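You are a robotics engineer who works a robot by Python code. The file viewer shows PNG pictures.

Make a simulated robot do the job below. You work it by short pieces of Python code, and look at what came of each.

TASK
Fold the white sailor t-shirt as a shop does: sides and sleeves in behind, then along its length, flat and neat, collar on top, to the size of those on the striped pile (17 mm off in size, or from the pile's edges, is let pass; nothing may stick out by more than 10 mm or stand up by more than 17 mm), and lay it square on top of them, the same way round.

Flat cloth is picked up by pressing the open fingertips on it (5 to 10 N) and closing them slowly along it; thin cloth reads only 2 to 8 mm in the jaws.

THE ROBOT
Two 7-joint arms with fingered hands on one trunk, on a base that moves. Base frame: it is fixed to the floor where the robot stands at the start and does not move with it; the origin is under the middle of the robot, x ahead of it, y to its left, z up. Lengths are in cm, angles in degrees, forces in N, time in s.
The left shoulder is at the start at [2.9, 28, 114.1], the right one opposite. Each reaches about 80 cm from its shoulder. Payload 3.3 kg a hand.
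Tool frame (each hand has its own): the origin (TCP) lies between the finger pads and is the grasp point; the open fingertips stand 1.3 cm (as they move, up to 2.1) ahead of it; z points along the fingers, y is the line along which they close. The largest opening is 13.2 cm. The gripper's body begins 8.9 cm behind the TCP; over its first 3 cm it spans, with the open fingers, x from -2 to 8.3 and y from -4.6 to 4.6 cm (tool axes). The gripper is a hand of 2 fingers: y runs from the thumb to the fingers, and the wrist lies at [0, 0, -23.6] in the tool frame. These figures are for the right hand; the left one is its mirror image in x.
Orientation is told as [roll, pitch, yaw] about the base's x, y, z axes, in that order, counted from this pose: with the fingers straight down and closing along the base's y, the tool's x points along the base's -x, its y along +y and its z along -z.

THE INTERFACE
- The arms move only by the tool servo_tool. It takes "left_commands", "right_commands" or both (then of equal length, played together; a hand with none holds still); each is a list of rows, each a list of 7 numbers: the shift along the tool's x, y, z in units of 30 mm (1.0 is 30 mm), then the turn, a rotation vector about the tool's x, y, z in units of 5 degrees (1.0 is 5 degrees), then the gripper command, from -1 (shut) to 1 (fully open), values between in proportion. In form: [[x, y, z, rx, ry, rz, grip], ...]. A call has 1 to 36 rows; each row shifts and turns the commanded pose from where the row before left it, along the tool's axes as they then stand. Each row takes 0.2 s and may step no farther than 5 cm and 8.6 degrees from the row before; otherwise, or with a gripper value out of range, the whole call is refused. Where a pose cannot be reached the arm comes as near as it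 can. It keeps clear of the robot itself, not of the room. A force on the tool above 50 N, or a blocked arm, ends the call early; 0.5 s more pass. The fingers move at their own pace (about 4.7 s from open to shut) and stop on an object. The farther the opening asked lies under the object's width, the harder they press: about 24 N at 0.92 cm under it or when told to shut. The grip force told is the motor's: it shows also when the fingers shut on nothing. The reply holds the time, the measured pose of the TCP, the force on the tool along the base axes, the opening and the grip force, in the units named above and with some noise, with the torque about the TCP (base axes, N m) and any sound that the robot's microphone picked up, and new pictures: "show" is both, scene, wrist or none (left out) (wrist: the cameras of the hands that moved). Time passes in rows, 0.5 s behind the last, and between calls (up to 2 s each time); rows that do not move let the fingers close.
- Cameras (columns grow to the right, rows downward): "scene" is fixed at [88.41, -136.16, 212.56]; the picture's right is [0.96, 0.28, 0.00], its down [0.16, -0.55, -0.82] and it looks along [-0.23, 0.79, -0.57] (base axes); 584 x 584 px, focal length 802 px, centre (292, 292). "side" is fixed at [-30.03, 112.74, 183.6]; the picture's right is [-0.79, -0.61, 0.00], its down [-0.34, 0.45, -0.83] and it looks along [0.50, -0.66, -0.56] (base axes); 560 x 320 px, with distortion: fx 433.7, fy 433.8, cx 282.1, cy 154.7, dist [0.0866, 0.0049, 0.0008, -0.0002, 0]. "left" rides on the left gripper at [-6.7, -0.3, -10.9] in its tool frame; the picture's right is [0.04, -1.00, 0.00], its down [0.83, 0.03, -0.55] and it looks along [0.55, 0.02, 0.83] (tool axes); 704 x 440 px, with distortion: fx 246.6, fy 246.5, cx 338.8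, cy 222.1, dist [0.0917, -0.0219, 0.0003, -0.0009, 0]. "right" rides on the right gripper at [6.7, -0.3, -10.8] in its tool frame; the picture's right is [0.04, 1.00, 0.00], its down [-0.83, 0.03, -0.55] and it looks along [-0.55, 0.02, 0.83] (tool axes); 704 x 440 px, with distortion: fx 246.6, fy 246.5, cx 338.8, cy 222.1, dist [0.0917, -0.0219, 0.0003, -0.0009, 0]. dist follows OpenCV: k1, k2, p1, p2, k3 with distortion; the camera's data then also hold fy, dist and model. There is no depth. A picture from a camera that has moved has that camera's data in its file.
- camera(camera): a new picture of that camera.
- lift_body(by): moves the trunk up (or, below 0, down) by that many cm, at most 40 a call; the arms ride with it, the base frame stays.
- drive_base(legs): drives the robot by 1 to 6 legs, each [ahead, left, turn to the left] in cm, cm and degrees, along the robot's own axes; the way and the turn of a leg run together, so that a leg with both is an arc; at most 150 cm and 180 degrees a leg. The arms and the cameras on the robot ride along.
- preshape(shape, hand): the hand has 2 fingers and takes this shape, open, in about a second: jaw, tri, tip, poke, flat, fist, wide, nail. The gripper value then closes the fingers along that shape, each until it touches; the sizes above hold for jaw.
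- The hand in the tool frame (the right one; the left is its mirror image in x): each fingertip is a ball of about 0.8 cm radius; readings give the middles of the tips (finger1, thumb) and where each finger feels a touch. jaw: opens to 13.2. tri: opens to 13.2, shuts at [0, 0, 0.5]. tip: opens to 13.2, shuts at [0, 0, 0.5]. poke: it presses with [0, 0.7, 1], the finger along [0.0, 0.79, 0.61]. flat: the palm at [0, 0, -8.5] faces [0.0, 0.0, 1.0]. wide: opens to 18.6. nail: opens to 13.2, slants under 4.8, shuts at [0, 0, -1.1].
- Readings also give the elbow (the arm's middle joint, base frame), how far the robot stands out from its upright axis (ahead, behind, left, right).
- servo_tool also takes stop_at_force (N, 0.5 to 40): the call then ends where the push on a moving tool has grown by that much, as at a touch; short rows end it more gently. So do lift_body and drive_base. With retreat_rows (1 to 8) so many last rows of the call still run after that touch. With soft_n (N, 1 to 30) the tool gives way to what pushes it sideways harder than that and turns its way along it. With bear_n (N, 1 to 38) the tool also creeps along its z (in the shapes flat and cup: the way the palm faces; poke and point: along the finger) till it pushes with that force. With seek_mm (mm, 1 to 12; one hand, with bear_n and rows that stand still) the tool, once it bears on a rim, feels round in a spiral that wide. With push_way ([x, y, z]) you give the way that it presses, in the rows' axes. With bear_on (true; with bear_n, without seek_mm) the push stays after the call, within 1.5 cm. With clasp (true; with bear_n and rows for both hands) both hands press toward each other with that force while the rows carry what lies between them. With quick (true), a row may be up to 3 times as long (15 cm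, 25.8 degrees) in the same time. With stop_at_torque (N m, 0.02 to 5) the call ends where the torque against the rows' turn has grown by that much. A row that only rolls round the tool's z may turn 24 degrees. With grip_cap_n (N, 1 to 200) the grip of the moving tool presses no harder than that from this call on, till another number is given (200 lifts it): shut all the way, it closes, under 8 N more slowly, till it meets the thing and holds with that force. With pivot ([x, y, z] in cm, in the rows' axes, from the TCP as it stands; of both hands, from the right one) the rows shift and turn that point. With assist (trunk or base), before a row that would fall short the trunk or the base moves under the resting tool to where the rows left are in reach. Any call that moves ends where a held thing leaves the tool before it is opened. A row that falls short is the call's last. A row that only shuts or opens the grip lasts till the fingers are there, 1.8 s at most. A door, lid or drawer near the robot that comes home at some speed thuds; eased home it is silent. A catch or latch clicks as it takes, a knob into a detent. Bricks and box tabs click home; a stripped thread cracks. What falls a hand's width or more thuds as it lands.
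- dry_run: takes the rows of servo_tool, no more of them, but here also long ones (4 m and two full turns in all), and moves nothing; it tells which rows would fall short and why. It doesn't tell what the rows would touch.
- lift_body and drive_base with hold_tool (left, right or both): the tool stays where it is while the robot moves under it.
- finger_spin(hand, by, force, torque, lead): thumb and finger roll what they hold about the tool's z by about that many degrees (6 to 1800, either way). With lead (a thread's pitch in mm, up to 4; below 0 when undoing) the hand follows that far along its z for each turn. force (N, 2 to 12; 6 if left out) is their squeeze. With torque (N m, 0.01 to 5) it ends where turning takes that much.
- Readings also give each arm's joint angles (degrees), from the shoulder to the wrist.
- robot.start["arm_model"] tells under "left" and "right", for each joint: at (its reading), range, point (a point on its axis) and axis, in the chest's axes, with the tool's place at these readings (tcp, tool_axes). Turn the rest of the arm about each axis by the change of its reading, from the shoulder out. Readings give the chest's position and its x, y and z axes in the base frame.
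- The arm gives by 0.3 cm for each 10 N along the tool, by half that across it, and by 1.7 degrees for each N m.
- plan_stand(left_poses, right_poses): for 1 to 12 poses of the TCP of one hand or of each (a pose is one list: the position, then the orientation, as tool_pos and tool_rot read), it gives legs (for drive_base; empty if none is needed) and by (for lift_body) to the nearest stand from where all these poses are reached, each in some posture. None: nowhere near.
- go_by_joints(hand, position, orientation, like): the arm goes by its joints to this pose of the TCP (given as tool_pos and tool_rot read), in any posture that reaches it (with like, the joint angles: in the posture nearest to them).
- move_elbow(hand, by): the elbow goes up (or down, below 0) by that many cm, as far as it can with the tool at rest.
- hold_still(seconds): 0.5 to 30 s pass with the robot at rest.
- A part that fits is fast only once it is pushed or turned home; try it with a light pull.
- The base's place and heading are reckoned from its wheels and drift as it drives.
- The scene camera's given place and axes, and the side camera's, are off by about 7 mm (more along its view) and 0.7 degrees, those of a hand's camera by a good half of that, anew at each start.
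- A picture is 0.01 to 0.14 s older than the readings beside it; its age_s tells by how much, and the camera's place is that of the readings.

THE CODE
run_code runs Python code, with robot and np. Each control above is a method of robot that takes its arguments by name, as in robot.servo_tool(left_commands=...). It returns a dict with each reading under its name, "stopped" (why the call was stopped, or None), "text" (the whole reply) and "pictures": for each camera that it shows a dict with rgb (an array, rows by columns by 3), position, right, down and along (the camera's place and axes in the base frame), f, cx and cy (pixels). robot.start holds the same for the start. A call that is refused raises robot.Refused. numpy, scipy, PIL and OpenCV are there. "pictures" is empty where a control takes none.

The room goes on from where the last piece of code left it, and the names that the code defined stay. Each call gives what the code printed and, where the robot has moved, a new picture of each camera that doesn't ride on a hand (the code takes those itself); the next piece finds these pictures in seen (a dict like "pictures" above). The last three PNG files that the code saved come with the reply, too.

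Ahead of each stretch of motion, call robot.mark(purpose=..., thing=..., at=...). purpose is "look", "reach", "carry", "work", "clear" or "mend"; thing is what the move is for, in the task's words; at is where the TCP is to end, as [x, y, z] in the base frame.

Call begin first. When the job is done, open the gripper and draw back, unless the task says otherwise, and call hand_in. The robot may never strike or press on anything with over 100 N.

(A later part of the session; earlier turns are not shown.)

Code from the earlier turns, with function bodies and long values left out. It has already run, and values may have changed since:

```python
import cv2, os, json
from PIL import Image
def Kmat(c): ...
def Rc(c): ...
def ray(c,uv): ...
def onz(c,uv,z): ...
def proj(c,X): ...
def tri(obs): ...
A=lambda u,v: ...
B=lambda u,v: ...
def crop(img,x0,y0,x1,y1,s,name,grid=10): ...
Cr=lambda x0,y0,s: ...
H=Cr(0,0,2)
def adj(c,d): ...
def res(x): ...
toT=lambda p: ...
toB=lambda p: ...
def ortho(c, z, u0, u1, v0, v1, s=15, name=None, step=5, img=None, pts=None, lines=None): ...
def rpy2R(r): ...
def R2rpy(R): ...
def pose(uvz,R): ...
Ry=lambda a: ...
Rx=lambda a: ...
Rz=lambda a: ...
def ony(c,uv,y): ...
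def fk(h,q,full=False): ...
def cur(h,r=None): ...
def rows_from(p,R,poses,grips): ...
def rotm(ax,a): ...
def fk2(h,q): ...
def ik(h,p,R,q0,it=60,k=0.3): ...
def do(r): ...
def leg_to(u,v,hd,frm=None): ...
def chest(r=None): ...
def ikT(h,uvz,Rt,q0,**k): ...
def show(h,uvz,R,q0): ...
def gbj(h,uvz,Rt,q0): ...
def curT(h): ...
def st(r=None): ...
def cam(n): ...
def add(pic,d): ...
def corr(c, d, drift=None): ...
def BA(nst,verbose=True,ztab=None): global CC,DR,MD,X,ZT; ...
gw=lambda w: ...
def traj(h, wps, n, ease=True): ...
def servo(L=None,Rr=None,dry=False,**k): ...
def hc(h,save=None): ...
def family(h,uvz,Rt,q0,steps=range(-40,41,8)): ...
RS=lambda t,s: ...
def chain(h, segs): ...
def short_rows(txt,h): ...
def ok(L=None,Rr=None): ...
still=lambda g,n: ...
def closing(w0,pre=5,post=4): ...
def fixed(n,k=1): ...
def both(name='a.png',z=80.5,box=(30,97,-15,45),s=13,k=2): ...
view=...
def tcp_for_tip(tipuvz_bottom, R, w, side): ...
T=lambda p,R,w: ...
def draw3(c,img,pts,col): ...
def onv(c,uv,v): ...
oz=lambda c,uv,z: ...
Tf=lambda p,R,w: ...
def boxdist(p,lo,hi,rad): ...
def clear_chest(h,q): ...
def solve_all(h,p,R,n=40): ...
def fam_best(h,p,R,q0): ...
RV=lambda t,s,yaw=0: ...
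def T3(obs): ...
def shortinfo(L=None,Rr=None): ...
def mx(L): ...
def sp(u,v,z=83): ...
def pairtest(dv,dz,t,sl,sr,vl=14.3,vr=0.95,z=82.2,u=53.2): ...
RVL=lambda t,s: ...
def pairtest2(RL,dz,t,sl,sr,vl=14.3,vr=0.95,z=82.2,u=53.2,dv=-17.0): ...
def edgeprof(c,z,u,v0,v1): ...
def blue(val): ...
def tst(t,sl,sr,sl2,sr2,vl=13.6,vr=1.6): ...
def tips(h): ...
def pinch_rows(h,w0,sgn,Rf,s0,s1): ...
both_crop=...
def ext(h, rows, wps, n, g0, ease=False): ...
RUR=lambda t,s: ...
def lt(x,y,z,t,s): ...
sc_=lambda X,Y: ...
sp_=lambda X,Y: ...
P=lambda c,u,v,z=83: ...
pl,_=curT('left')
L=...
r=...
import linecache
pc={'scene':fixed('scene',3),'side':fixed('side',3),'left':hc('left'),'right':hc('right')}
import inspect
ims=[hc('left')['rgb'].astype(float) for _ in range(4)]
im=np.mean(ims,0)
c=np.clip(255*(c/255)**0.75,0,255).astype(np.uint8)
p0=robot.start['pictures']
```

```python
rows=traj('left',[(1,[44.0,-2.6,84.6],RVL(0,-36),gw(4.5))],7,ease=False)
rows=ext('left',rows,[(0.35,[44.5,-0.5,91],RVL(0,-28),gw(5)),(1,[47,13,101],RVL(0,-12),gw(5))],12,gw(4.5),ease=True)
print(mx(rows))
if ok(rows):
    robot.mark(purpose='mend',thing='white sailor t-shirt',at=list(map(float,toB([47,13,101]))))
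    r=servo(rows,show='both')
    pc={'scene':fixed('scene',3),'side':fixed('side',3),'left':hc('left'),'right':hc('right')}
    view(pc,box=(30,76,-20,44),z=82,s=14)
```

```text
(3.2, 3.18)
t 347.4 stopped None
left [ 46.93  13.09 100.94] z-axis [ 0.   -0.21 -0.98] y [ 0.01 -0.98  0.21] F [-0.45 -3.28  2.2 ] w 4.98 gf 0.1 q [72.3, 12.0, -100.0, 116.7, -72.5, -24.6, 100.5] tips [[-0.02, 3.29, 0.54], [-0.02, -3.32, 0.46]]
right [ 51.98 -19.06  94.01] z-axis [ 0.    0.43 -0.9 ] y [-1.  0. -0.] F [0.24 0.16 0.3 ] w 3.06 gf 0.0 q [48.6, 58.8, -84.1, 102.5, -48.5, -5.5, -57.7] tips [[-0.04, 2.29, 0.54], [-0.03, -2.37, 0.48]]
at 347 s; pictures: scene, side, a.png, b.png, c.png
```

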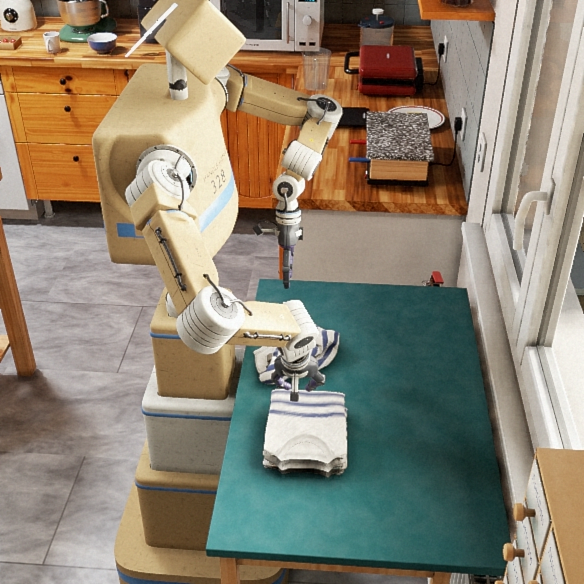

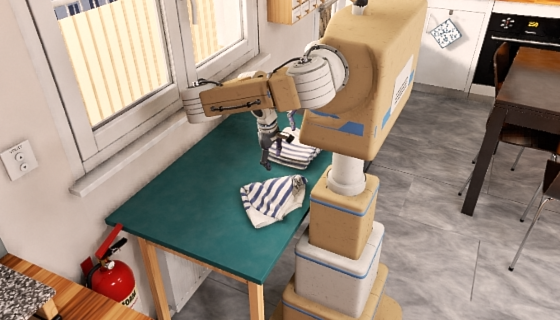

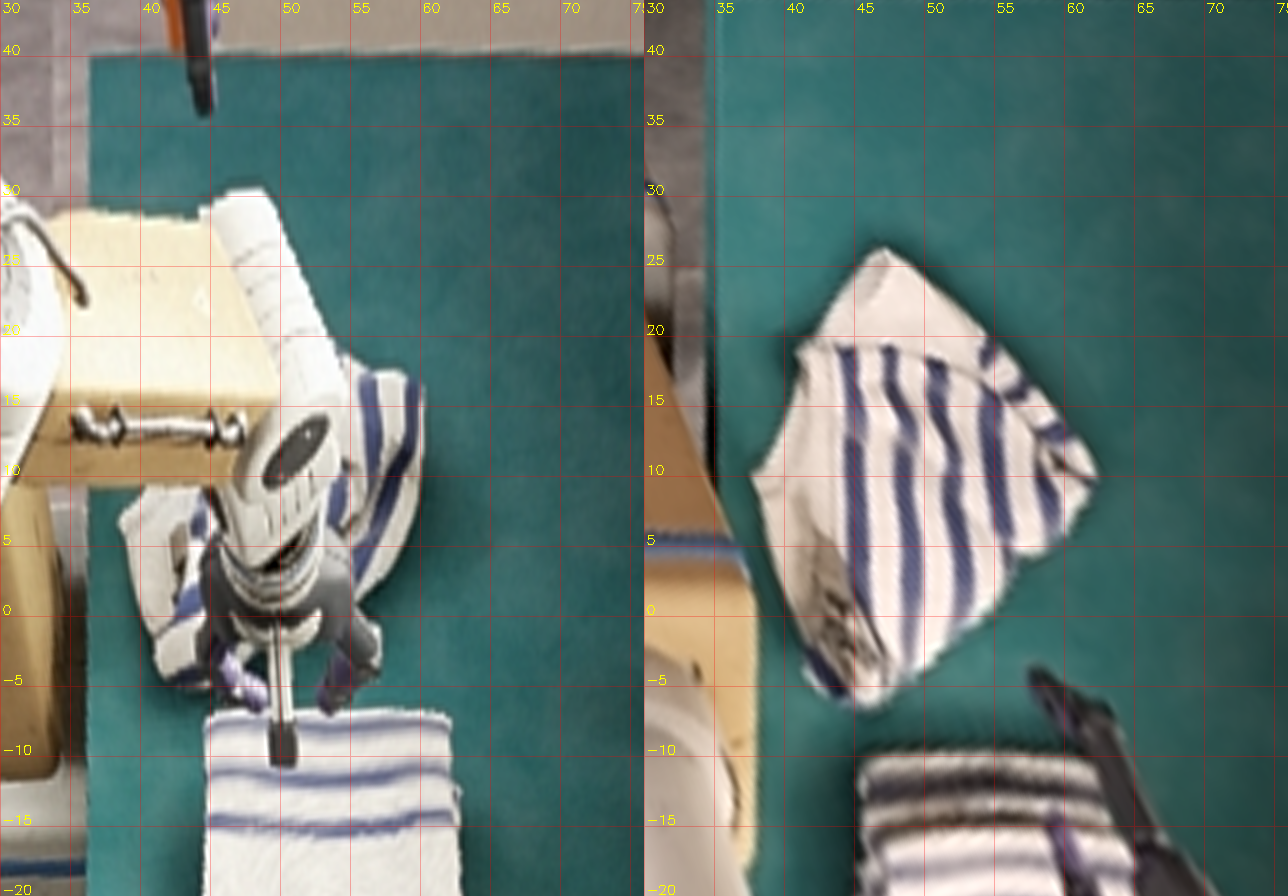

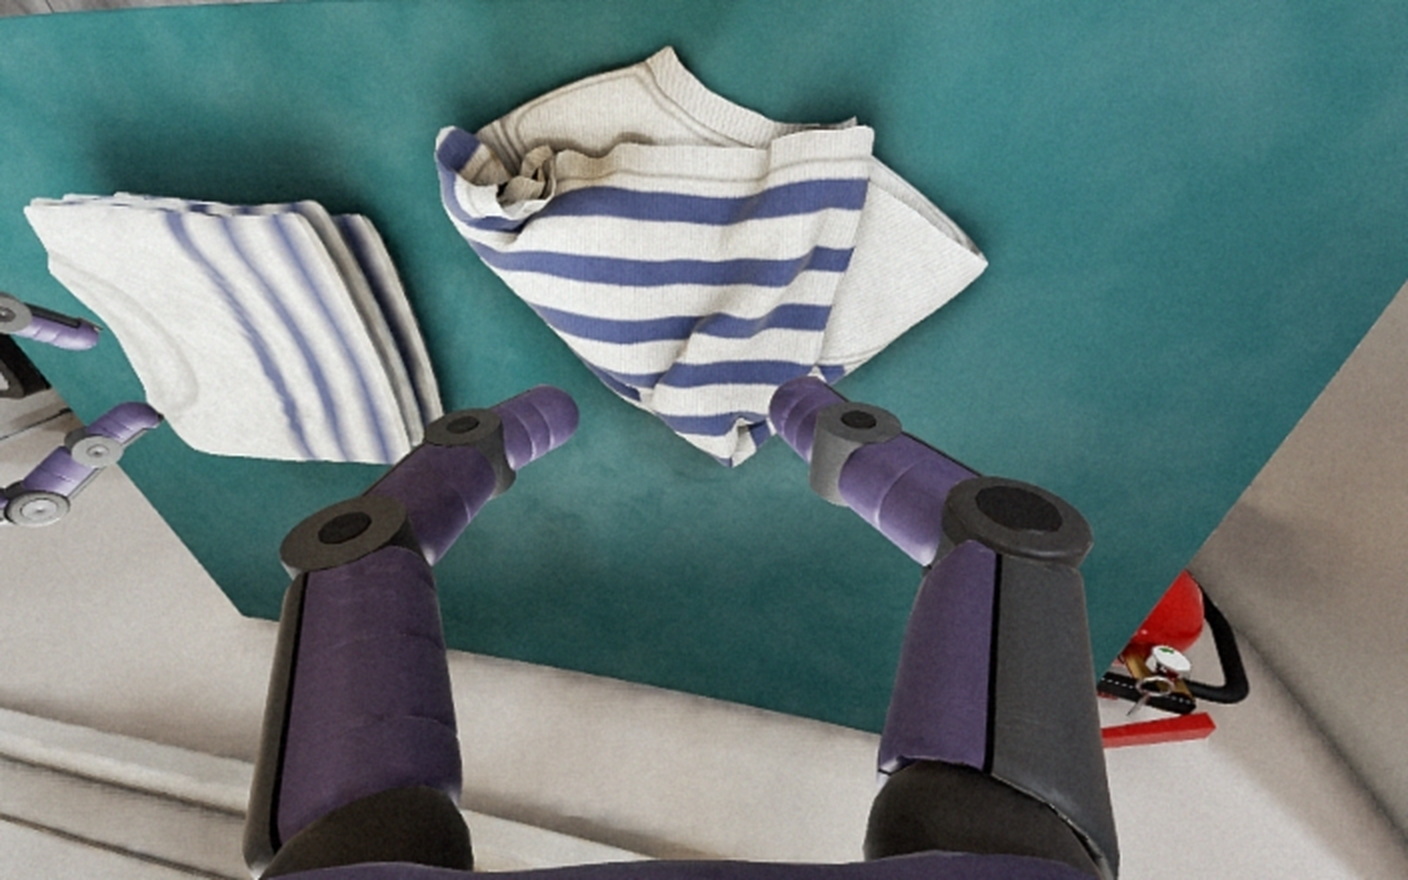

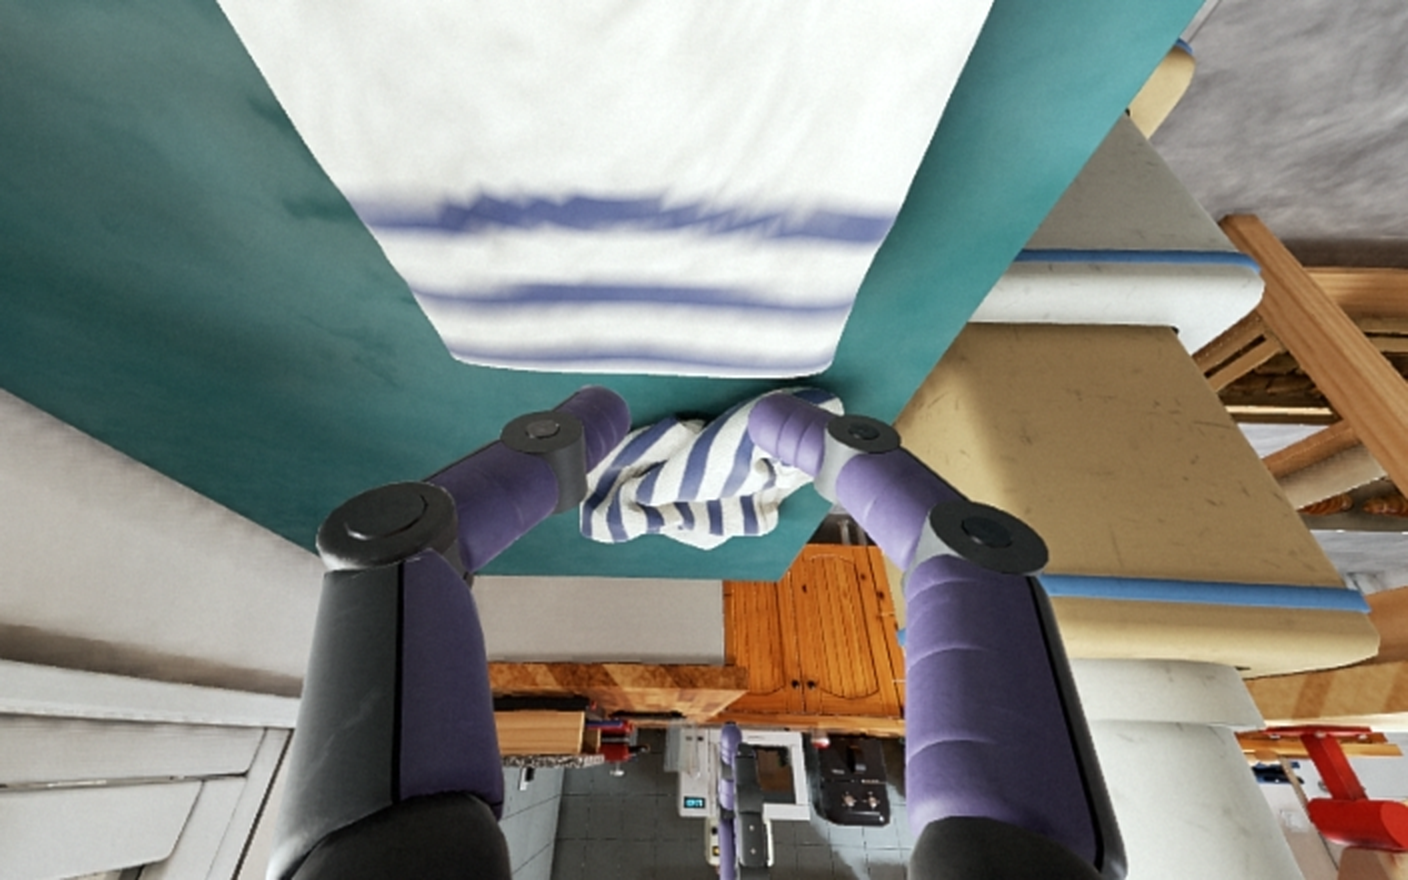

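```python
cs=[hc('left') for _ in range(5)]
cl=dict(cs[0]);cl['rgb']=np.mean([c['rgb'] for c in cs],0).astype(np.uint8);pc['left']=cl
c=cl['rgb'][20:150,200:350].astype(float)
c=np.clip(255*(c/255)**0.9,0,255).astype(np.uint8)
Image.fromarray(cv2.resize(c,(1350,1170),interpolation=cv2.INTER_CUBIC)).save('b.png')
Image.fromarray(ortho(cl,82,34,66,-10,30,26)).save('c.png')
both_crop([44,0,82])
```

```text
at 347 s; pictures: b.png, c.png, a.png
```

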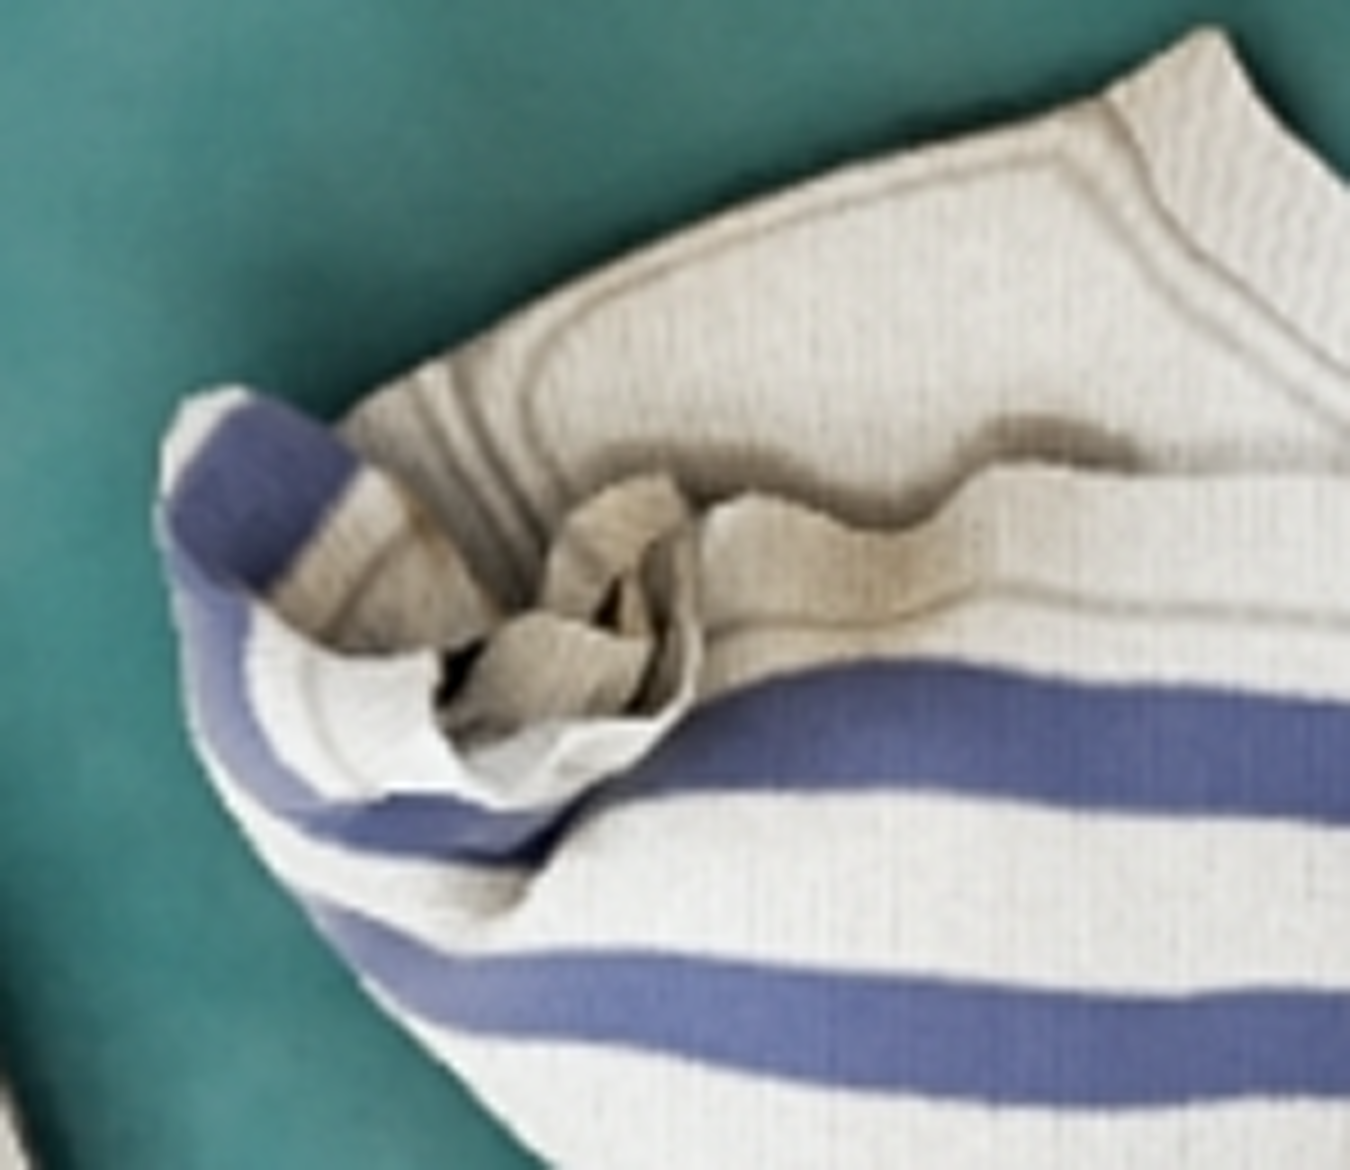

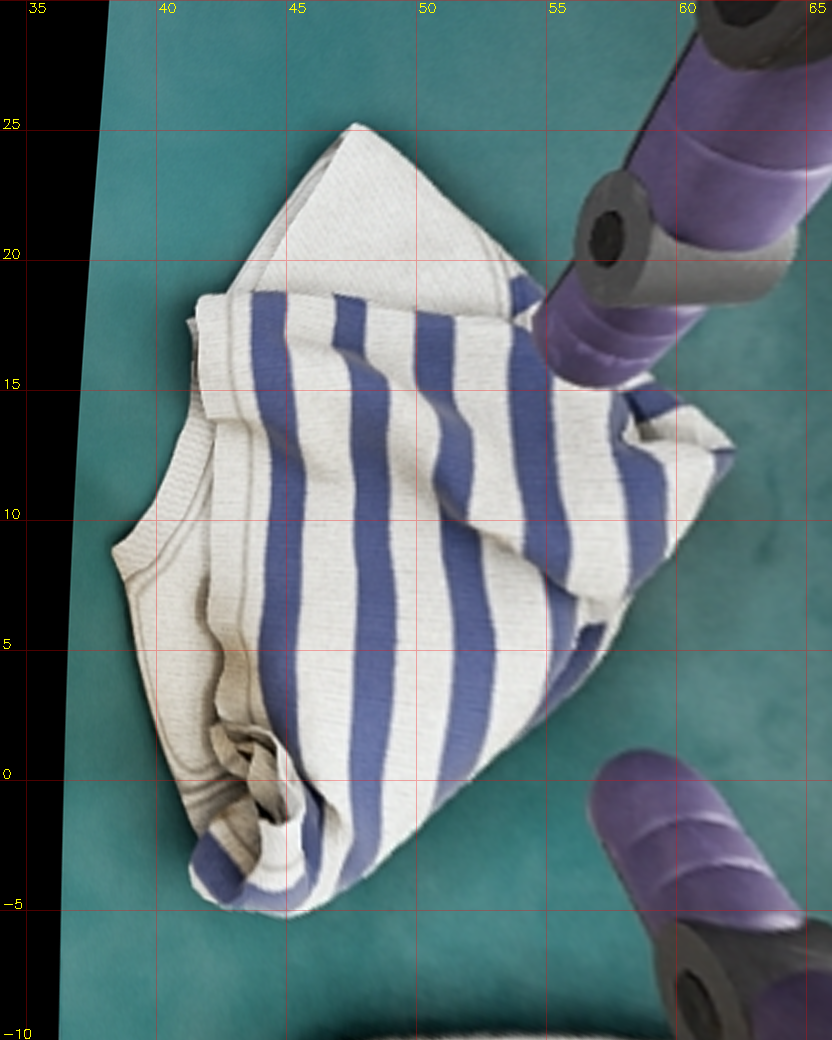

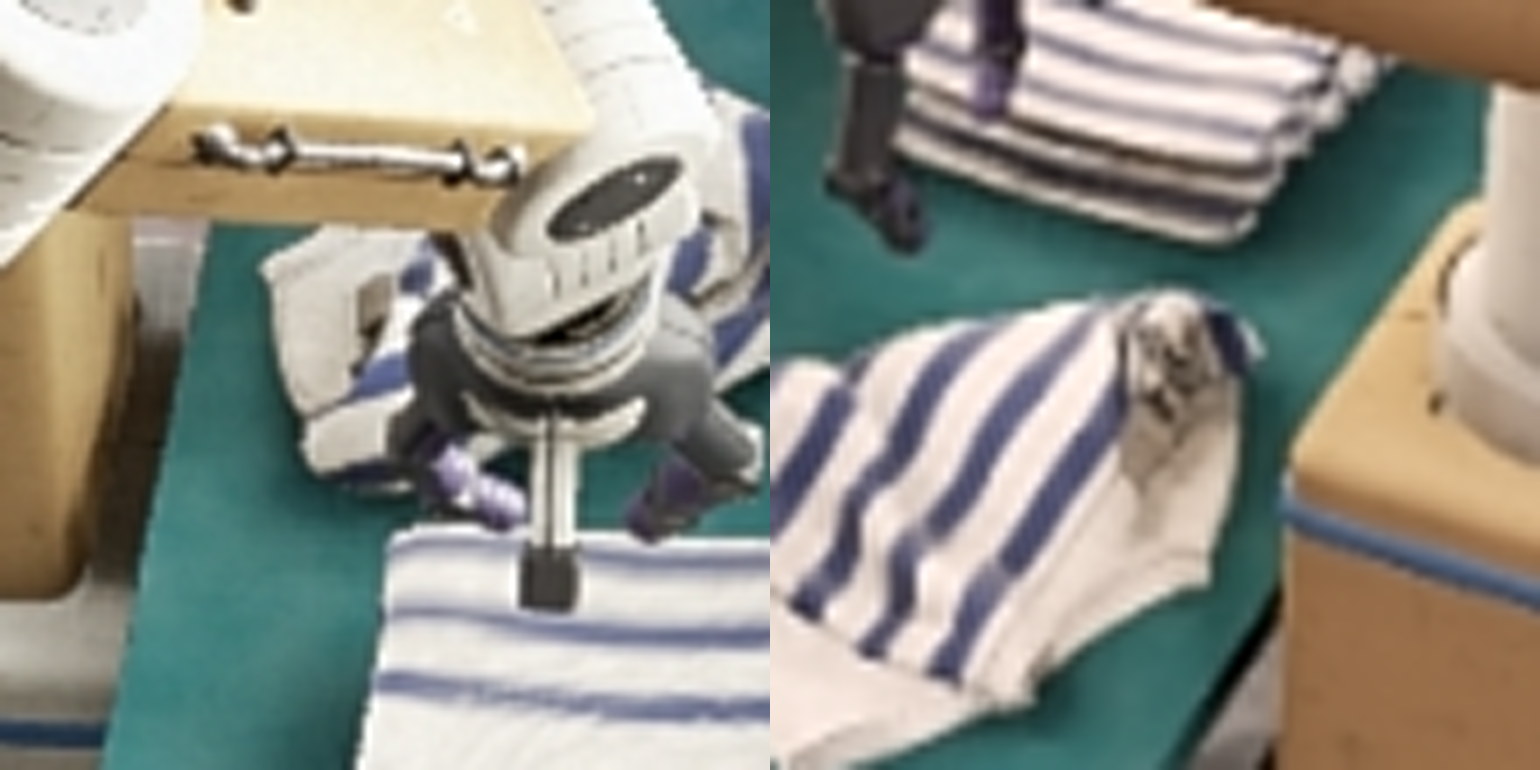

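```python
robot.mark(purpose='mend',thing='white sailor t-shirt',at=list(map(float,toB([43,-5.5,90]))))
lg=leg_to(17,-6,0);print(lg)
r=do(robot.drive_base(legs=[lg],hold_tool='both'));st();print(r['robot x, y, heading'],toT(r['chest position']))
rows=traj('right',[(1,[43,-5.0,89.5],RUR(-5,20),gw(6))],13)
print(mx(rows))
if ok(None,rows):
    r=servo(None,rows)
    pc={'scene':fixed('scene',3),'side':fixed('side',3),'left':hc('left'),'right':hc('right')}
    view(pc,box=(30,76,-20,44),z=82,s=14)
```

```text
[-6.0640228868342145, -13.625667858370504, -0.09999999999999787]
t 351.2 stopped None
left [ 47.13  13.33 100.88] z-axis [-0.   -0.21 -0.98] y [ 0.01 -0.98  0.21] F [-0.84 -2.69  2.  ] w 4.98 gf 0.0 q [73.6, 40.8, -97.6, 116.7, -66.5, -15.8, 71.4] tips [[-0.02, 3.29, 0.54], [-0.02, -3.32, 0.46]]
right [ 52.25 -18.79  94.  ] z-axis [ 0.01  0.42 -0.91] y [-1.    0.01 -0.  ] F [-0.12 -0.08  0.3 ] w 3.06 gf 0.0 q [54.2, 32.7, -83.3, 88.7, -54.9, -12.0, -46.7] tips [[-0.04, 2.29, 0.54], [-0.03, -2.37, 0.48]]
[18.12, -2.26, 11.2] [ 17.73  -6.02 142.22]
(2.11, 0.9)
t 354.9 stopped None
left [ 47.13  13.42 100.86] z-axis [-0.   -0.22 -0.98] y [ 0.01 -0.98  0.22] F [-0.43 -2.67  1.9 ] w 4.98 gf 0.1 q [73.6, 40.8, -97.6, 116.6, -66.4, -15.8, 71.4] tips [[-0.02, 3.29, 0.54], [-0.02, -3.32, 0.46]]
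right [42.97 -5.08 89.57] z-axis [-0.09  0.34 -0.93] y [-1.   -0.03  0.08] F [ 0.08 -0.12  0.2 ] w 5.97 gf 0.1 q [47.9, 7.4, -89.0, 79.2, -57.0, -25.6, -34.7] tips [[0.04, 3.77, 0.5], [0.03, -3.88, 0.52]]
at 355 s; pictures: scene, side, a.png, b.png, c.png
```

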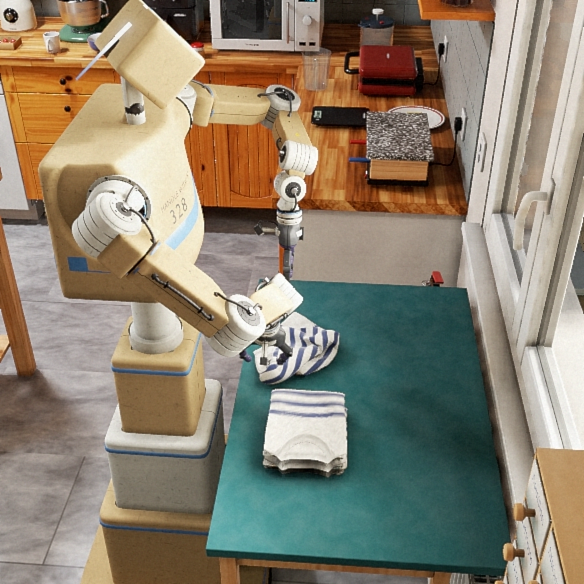

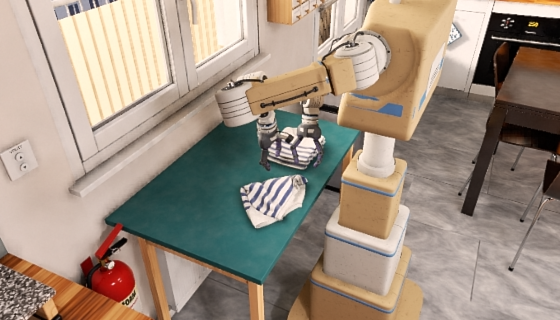

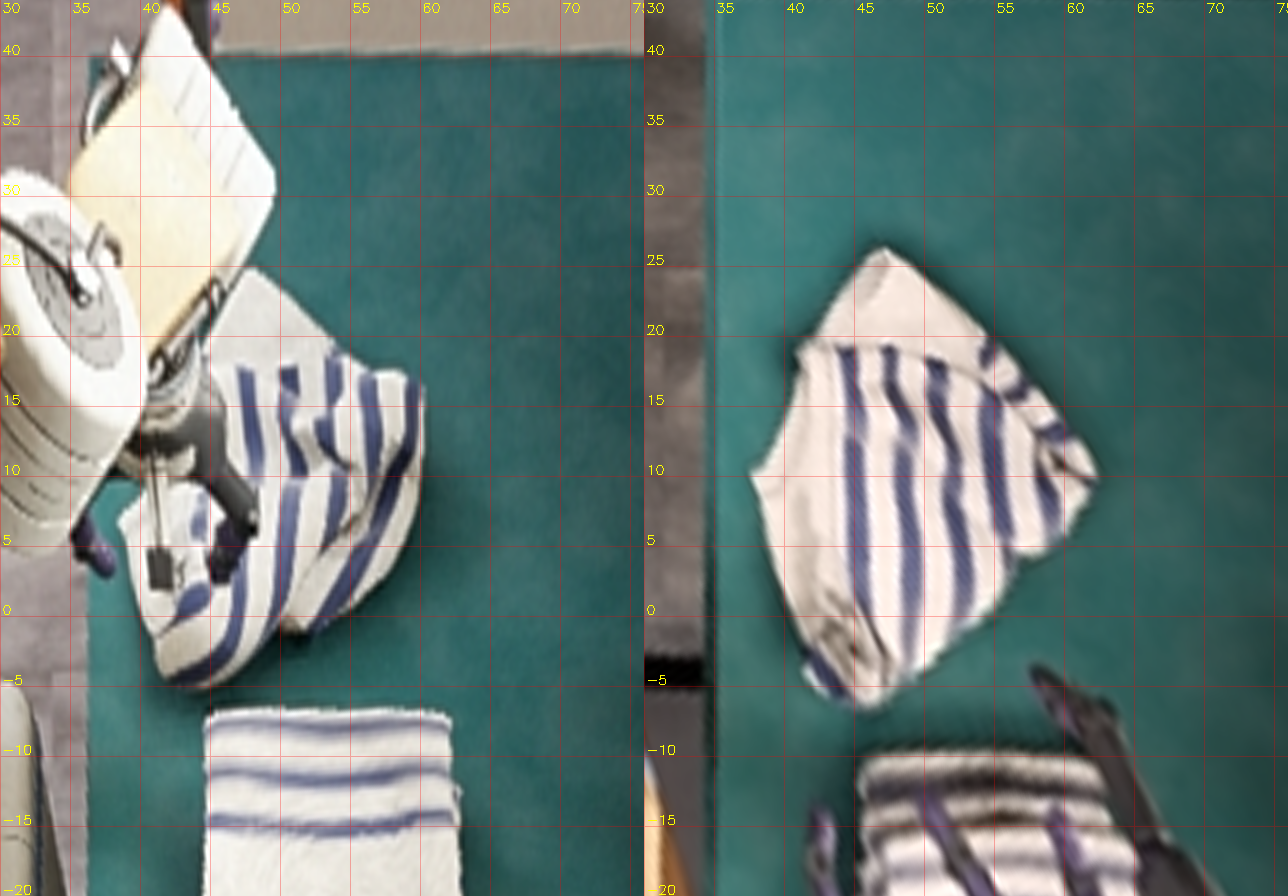

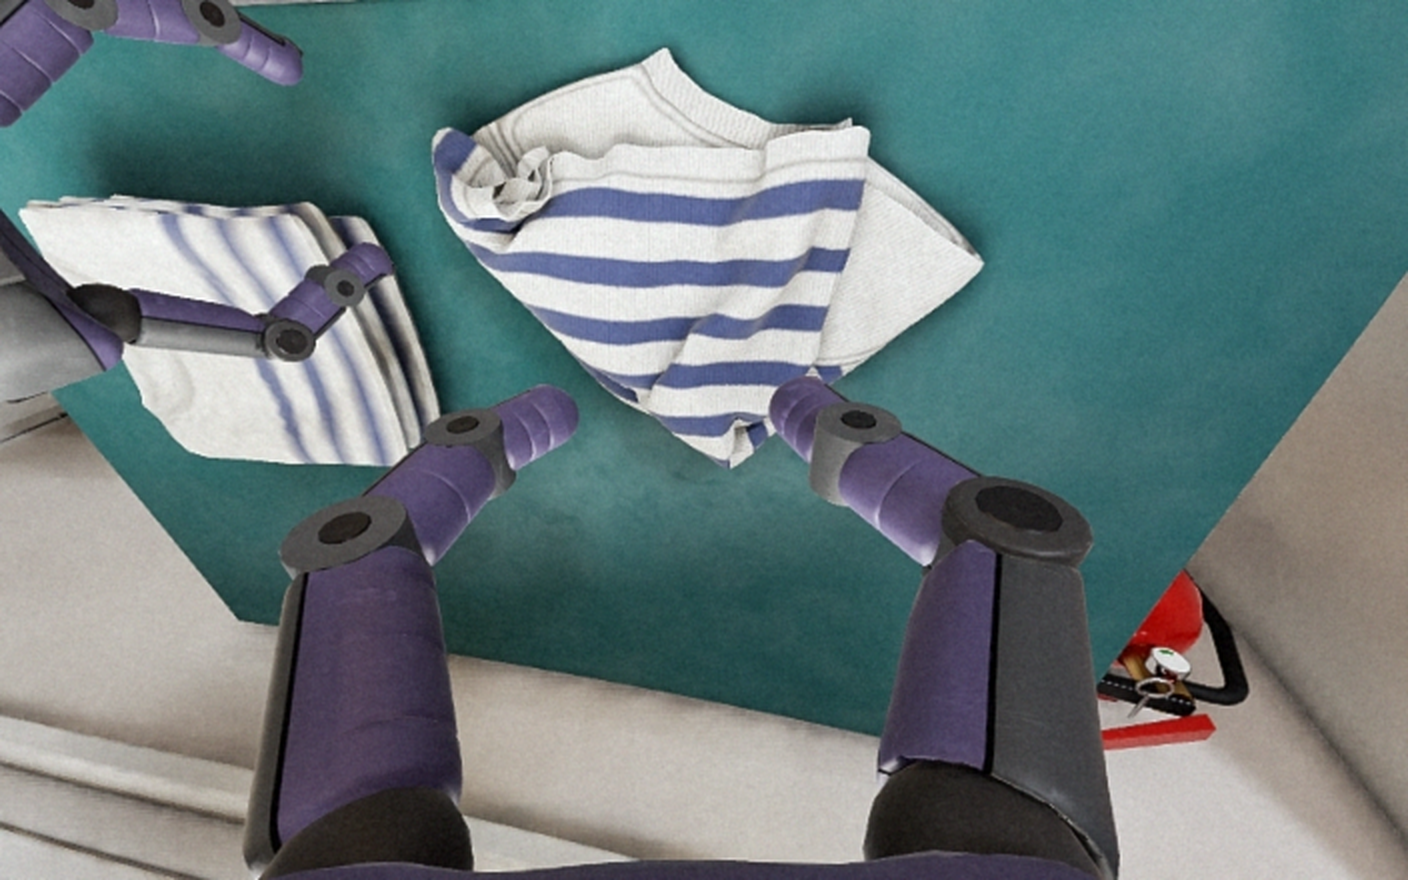

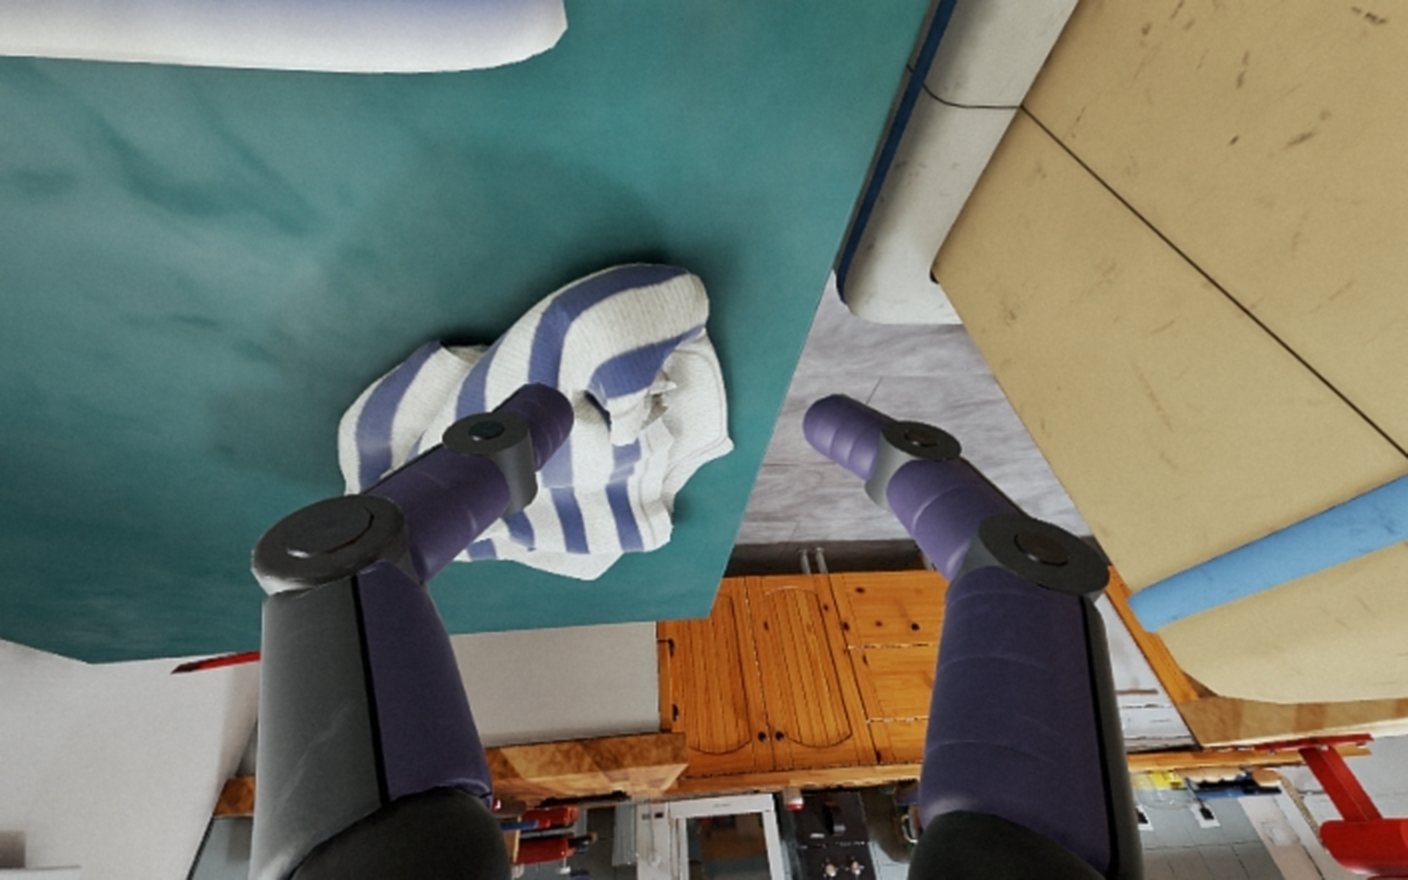

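```python
L_,R_=pc['left'],pc['right']
for n,a,b in[('stripe end',(445,130),(705,330)),('wall top',(505,218),(615,443)),('wall top2',(495,192),(638,430)),('stripe corner',(470,228),(590,385)),('collar tip',(666,48),(733,445)),('far sh',(983,262),(595,580)),('far hem',(868,128),(668,545))]:
    print(n,T3([(L_,H(*a)),(R_,H(*b))]))
for z in(80.5,81,81.5): print(oz(L_,H(490,122),z),oz(L_,H(560,85),z))
c=R_['rgb'][120:250,260:390];A=cv2.resize(c,(910,910),interpolation=cv2.INTER_CUBIC)
c=L_['rgb'][25:155,195:325];B=cv2.resize(c,(910,910),interpolation=cv2.INTER_CUBIC)
Image.fromarray(np.hstack([A,B])).save('a.png')
```

```text
stripe end (array([41.61, -2.75, 83.12]), [0.0, 0.0])
wall top (array([45.14,  0.97, 85.56]), [0.09, 0.09])
wall top2 (array([44.12,  0.54, 85.23]), [0.02, 0.02])
stripe corner (array([45.89, -1.64, 84.85]), [0.03, 0.03])
collar tip (array([38.38,  8.61, 80.19]), [0.04, 0.04])
far sh (array([47.66, 25.44, 81.67]), [0.13, 0.13])
far hem (array([41.82, 18.69, 81.87]), [0.0, 0.0])
[41.3  -1.57 80.5 ] [39.73  2.89 80.5 ]
[41.29 -1.29 81.  ] [39.75  3.1  81.  ]
[41.28 -1.01 81.5 ] [39.76  3.31 81.5 ]
at 355 s; pictures: a.png
```

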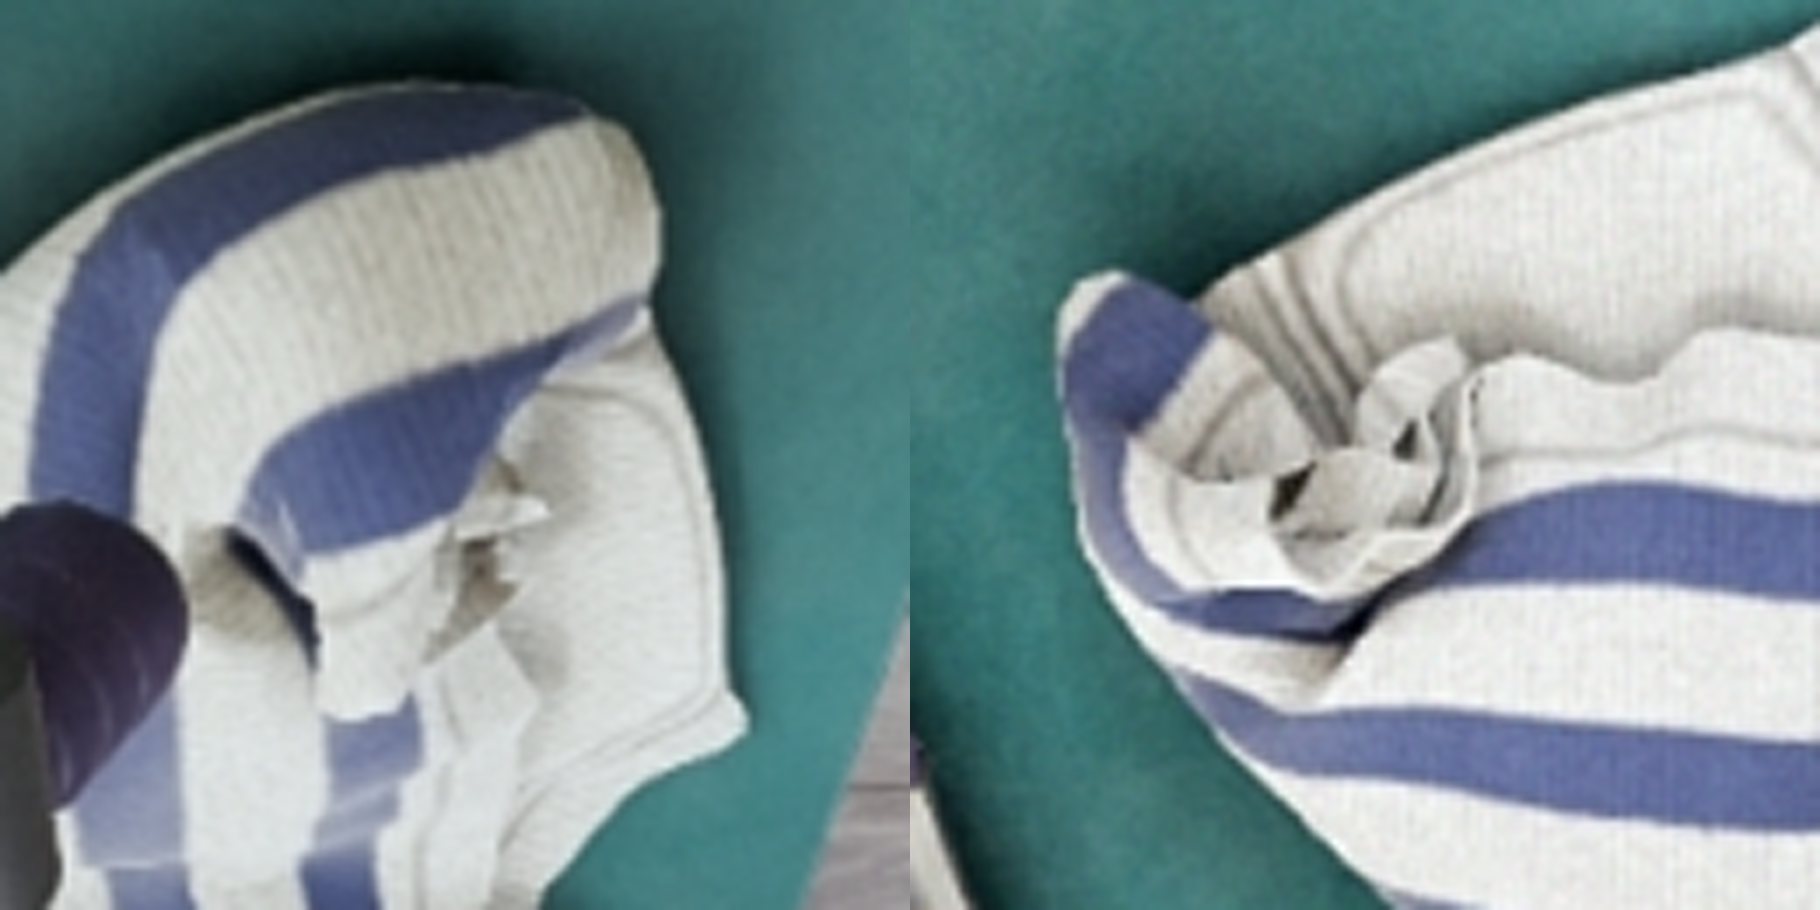

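```python
robot.mark(purpose='mend',thing='hem of the white sailor t-shirt',at=list(map(float,toB([43.8,-2.3,84.2]))))
R0=RUR(3,20)
rows=traj('right',[(.5,[43.7,-3.4,87],RUR(0,20),gw(6.2)),(1,[43.8,-2.3,84.2],R0,gw(6))],8)+still(-1,9)
if ok(None,rows):
    r=servo(None,rows)
    if r['right_width']>2 : r=servo(None,still(-1,3))
    rows=traj('right',[(.5,[45,-3,87.5],RUR(5,20),-1),(1,[48.5,-3.5,91],RUR(8,20),-1)],9)
    if ok(None,rows): r=servo(None,rows,show='both')
    pc={k:corr(v,MD[k]) for k,v in r['pictures'].items()};pc['left']=hc('left');pc['side']=fixed('side',2)
    view(pc,box=(30,76,-20,44),z=82,s=14)
```

```text
right hand would fall short: row 3, 4, 5, 6, 7, 8, 9, 10, 11, 12, 13, 14, 15, 16, 17 (row 3: the arm would meet the robot's body; short by 0.3 cm and 10.0 degrees; the last pose is in reach with the trunk moved by -45.0 cm; with assist the robot looks for a place from which the rows are in reach)
right fingertips at the last pose, as now bent (base frame): [[42.4, 5.7, 82.6], [44.4, -1.7, 83.6]]
at 355 s; pictures: scene, side
```

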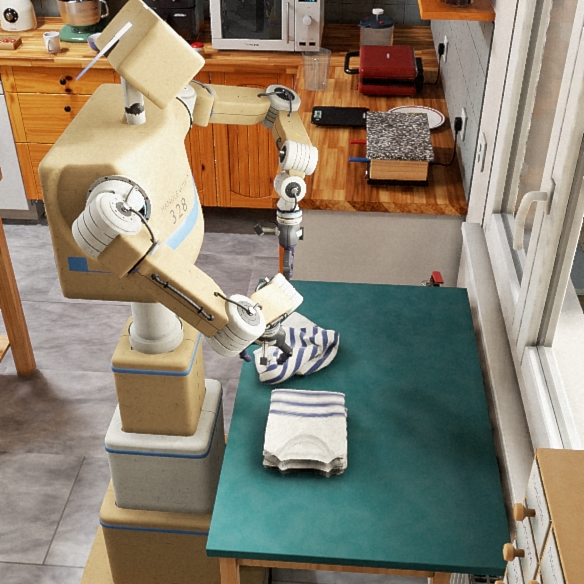

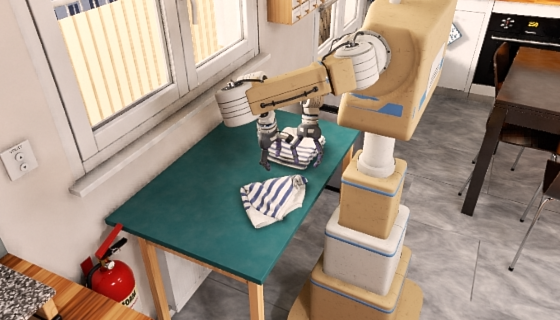

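```python
for t_,s_ in[(0,30),(0,36),(-5,30),(3,40)]:
    R0=RUR(t_,s_)
    rows=traj('right',[(.5,[43.6,-4.0,87],RUR(t_-1,s_-4),gw(6.2)),(1,[43.8,-2.4,84.1],R0,gw(6))],8)
    rows=ext('right',rows,[(.5,[45,-3,87.5],RUR(t_+2,s_),-1),(1,[48.5,-3.5,91],RUR(t_+3,s_),-1)],9,-1)
    rows=ext('right',rows,[(.5,[62,-5,95],RUR(15,s_),-1),(1,[78,-7,85],RUR(25,s_),-1)],16,-1)
    print(t_,s_,mx(rows),ok(None,rows))
```

```text
right hand would fall short: row 3, 4, 5, 6, 7, 8, 9, 10, 11, 12, 13, 14, 15, 16, 17, 18, 19, 20, 21, 22, 23, 24, 25, 26 (row 3: the arm would meet the robot's body; short by 0.5 cm and 19.0 degrees; another posture of the arm reaches the last pose; with assist the robot looks for a place from which the rows are in reach)
right fingertips at the last pose, as now bent (base frame): [[47.8, -28.5, 92.5], [49.0, -34.3, 97.4]]
0 30 (2.98, 33.26) False
right hand would fall short: row 3, 4, 5, 6, 7, 8, 9, 10, 11, 12, 13, 14, 15, 16, 17, 18, 19, 20, 21, 22, 23, 24, 25, 26, 27, 28, 29, 30, 31, 32, 33 (row 3: the arm would meet the robot's body; short by 0.3 cm and 11.0 degrees; the last pose is in reach with the trunk moved by -5.0 cm; with assist the robot looks for a place from which the rows are in reach)
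right fingertips at the last pose, as now bent (base frame): [[48.2, -28.0, 95.8], [49.0, -33.3, 101.3]]
0 36 (2.98, 33.21) False
right hand would fall short: row 4, 5, 6, 7, 8, 9, 10, 11, 12, 13, 14, 15, 21, 22, 23, 24, 25, 26, 27, 28, 29, 30, 31, 32, 33 (row 4: the arm would meet the robot's body; short by 1.1 cm and 18.0 degrees; another posture of the arm reaches the last pose; with assist the robot looks for a place from which the rows are in reach)
right fingertips at the last pose, as now bent (base frame): [[46.5, -28.7, 92.2], [47.2, -34.6, 97.1]]
-5 30 (2.98, 33.26) False
right hand would fall short: row 3, 4, 5, 6, 7, 8, 9, 10, 11, 12, 13, 14, 15, 16, 17, 18, 19, 20, 21, 22, 23, 24, 25, 26, 27, 28, 29, 30, 31, 32, 33 (row 3: the arm would meet the robot's body; short by 0.4 cm and 16.0 degrees; no clear posture reaches the last pose from here; it does with the base -7.1 cm ahead and 7.1 to the left and the trunk moved by -15.0; it does with the tool turned by [-2.0, 10.0, -11.0] degrees about the base axes; with assist the robot looks for a place from which the rows are in reach)
right fingertips at the last pose, as now bent (base frame): [[49.3, -27.2, 98.1], [50.2, -32.2, 103.9]]
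3 40 (2.98, 33.19) False
at 355 s; pictures: scene, side
```

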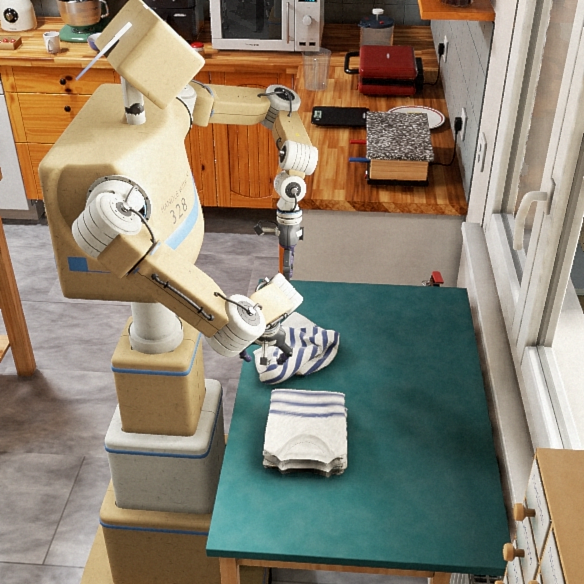

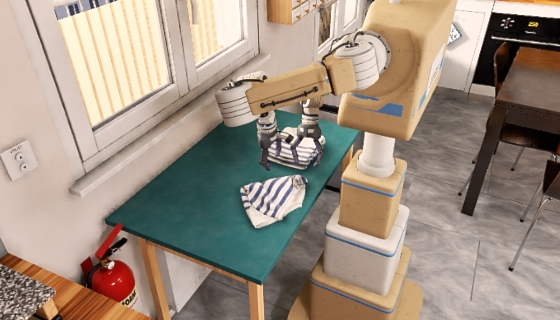

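```python
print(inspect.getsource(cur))
import types
used=set()
def names(co):
    s=set(co.co_names)
    for c in co.co_consts:
        if isinstance(c,types.CodeType): s|=names(c)
    return s
for k,v in list(globals().items()):
    if isinstance(v,types.FunctionType) and v.__code__.co_filename.startswith('code'): used|=names(v.__code__)
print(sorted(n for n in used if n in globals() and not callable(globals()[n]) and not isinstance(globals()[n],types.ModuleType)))
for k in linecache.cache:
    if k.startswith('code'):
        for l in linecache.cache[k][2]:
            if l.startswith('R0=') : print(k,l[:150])
```

```text
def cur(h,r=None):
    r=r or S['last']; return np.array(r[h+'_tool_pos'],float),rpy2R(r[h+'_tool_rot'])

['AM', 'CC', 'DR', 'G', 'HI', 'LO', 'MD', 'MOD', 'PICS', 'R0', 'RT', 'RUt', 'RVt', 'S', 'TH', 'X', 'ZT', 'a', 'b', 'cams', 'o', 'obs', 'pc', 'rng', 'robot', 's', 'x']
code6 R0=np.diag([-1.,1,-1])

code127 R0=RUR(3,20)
at 355 s; pictures: none, as the robot has not moved
```

```python
R0=np.diag([-1.,1,-1])
print(curT('right'))
Rg=RUR(3,22)
rows=traj('right',[(.5,[43.7,-3.4,87],RUR(0,21),gw(6.2)),(1,[43.8,-2.3,84.2],Rg,gw(6))],8)+still(-1,9)
print(mx(rows))
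if mx(rows)[1]<3 and ok(None,rows):
    r=servo(None,rows)
    if r['right_width']>2 : r=servo(None,still(-1,3))
    rows=traj('right',[(.5,[45,-3,87.5],RUR(5,22),-1),(1,[48.5,-3.5,91],RUR(8,22),-1)],9)
    if ok(None,rows): r=servo(None,rows,show='both')
    pc={k:corr(v,MD[k]) for k,v in r['pictures'].items()};pc['left']=hc('left');pc['side']=fixed('side',2)
    view(pc,box=(30,76,-20,44),z=82,s=14)
```

```text
(array([42.97, -5.08, 89.57]), array([[-0.  , -1.  , -0.09],
       [-0.94, -0.03,  0.34],
       [-0.35,  0.08, -0.93]]))
(1.18, 1.68)
t 361.2 stopped None
left [ 47.14  13.43 100.85] z-axis [-0.   -0.22 -0.98] y [ 0.01 -0.98  0.22] F [-0.47 -2.86  2.2 ] w 4.98 gf 0.0 q [73.6, 40.8, -97.6, 116.5, -66.5, -15.8, 71.4] tips [[-0.02, 3.29, 0.54], [-0.02, -3.32, 0.46]]
right [43.83 -2.33 84.13] z-axis [ 0.05  0.37 -0.93] y [-1.    0.02 -0.05] F [0.22 0.06 0.3 ] w 0.0 gf 24.0 q [41.8, 2.7, -95.8, 68.2, -37.7, -29.1, -46.1] tips [[-0.1, 0.91, 0.58], [0.0, -0.85, 0.62]]
left_mean force [0.13, -2.77, 2.14]
right_mean force [0.16, 0.0, 0.34]
t 364.0 stopped None
left [ 47.14  13.43 100.85] z-axis [-0.   -0.22 -0.98] y [ 0.01 -0.98  0.22] F [-0.45 -2.77  2.4 ] w 4.98 gf 0.1 q [73.6, 40.8, -97.6, 116.6, -66.4, -15.8, 71.4] tips [[-0.02, 3.29, 0.54], [-0.02, -3.32, 0.46]]
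right [48.5  -3.44 91.05] z-axis [ 0.14  0.37 -0.92] y [-0.99  0.05 -0.13] F [ 0.08 -0.12  0.1 ] w 0.0 gf 24.4 q [48.6, 7.9, -89.7, 82.0, -47.4, -35.6, -37.5] tips [[-0.1, 0.91, 0.58], [0.0, -0.85, 0.62]]
at 364 s; pictures: scene, side, a.png, b.png, c.png
```

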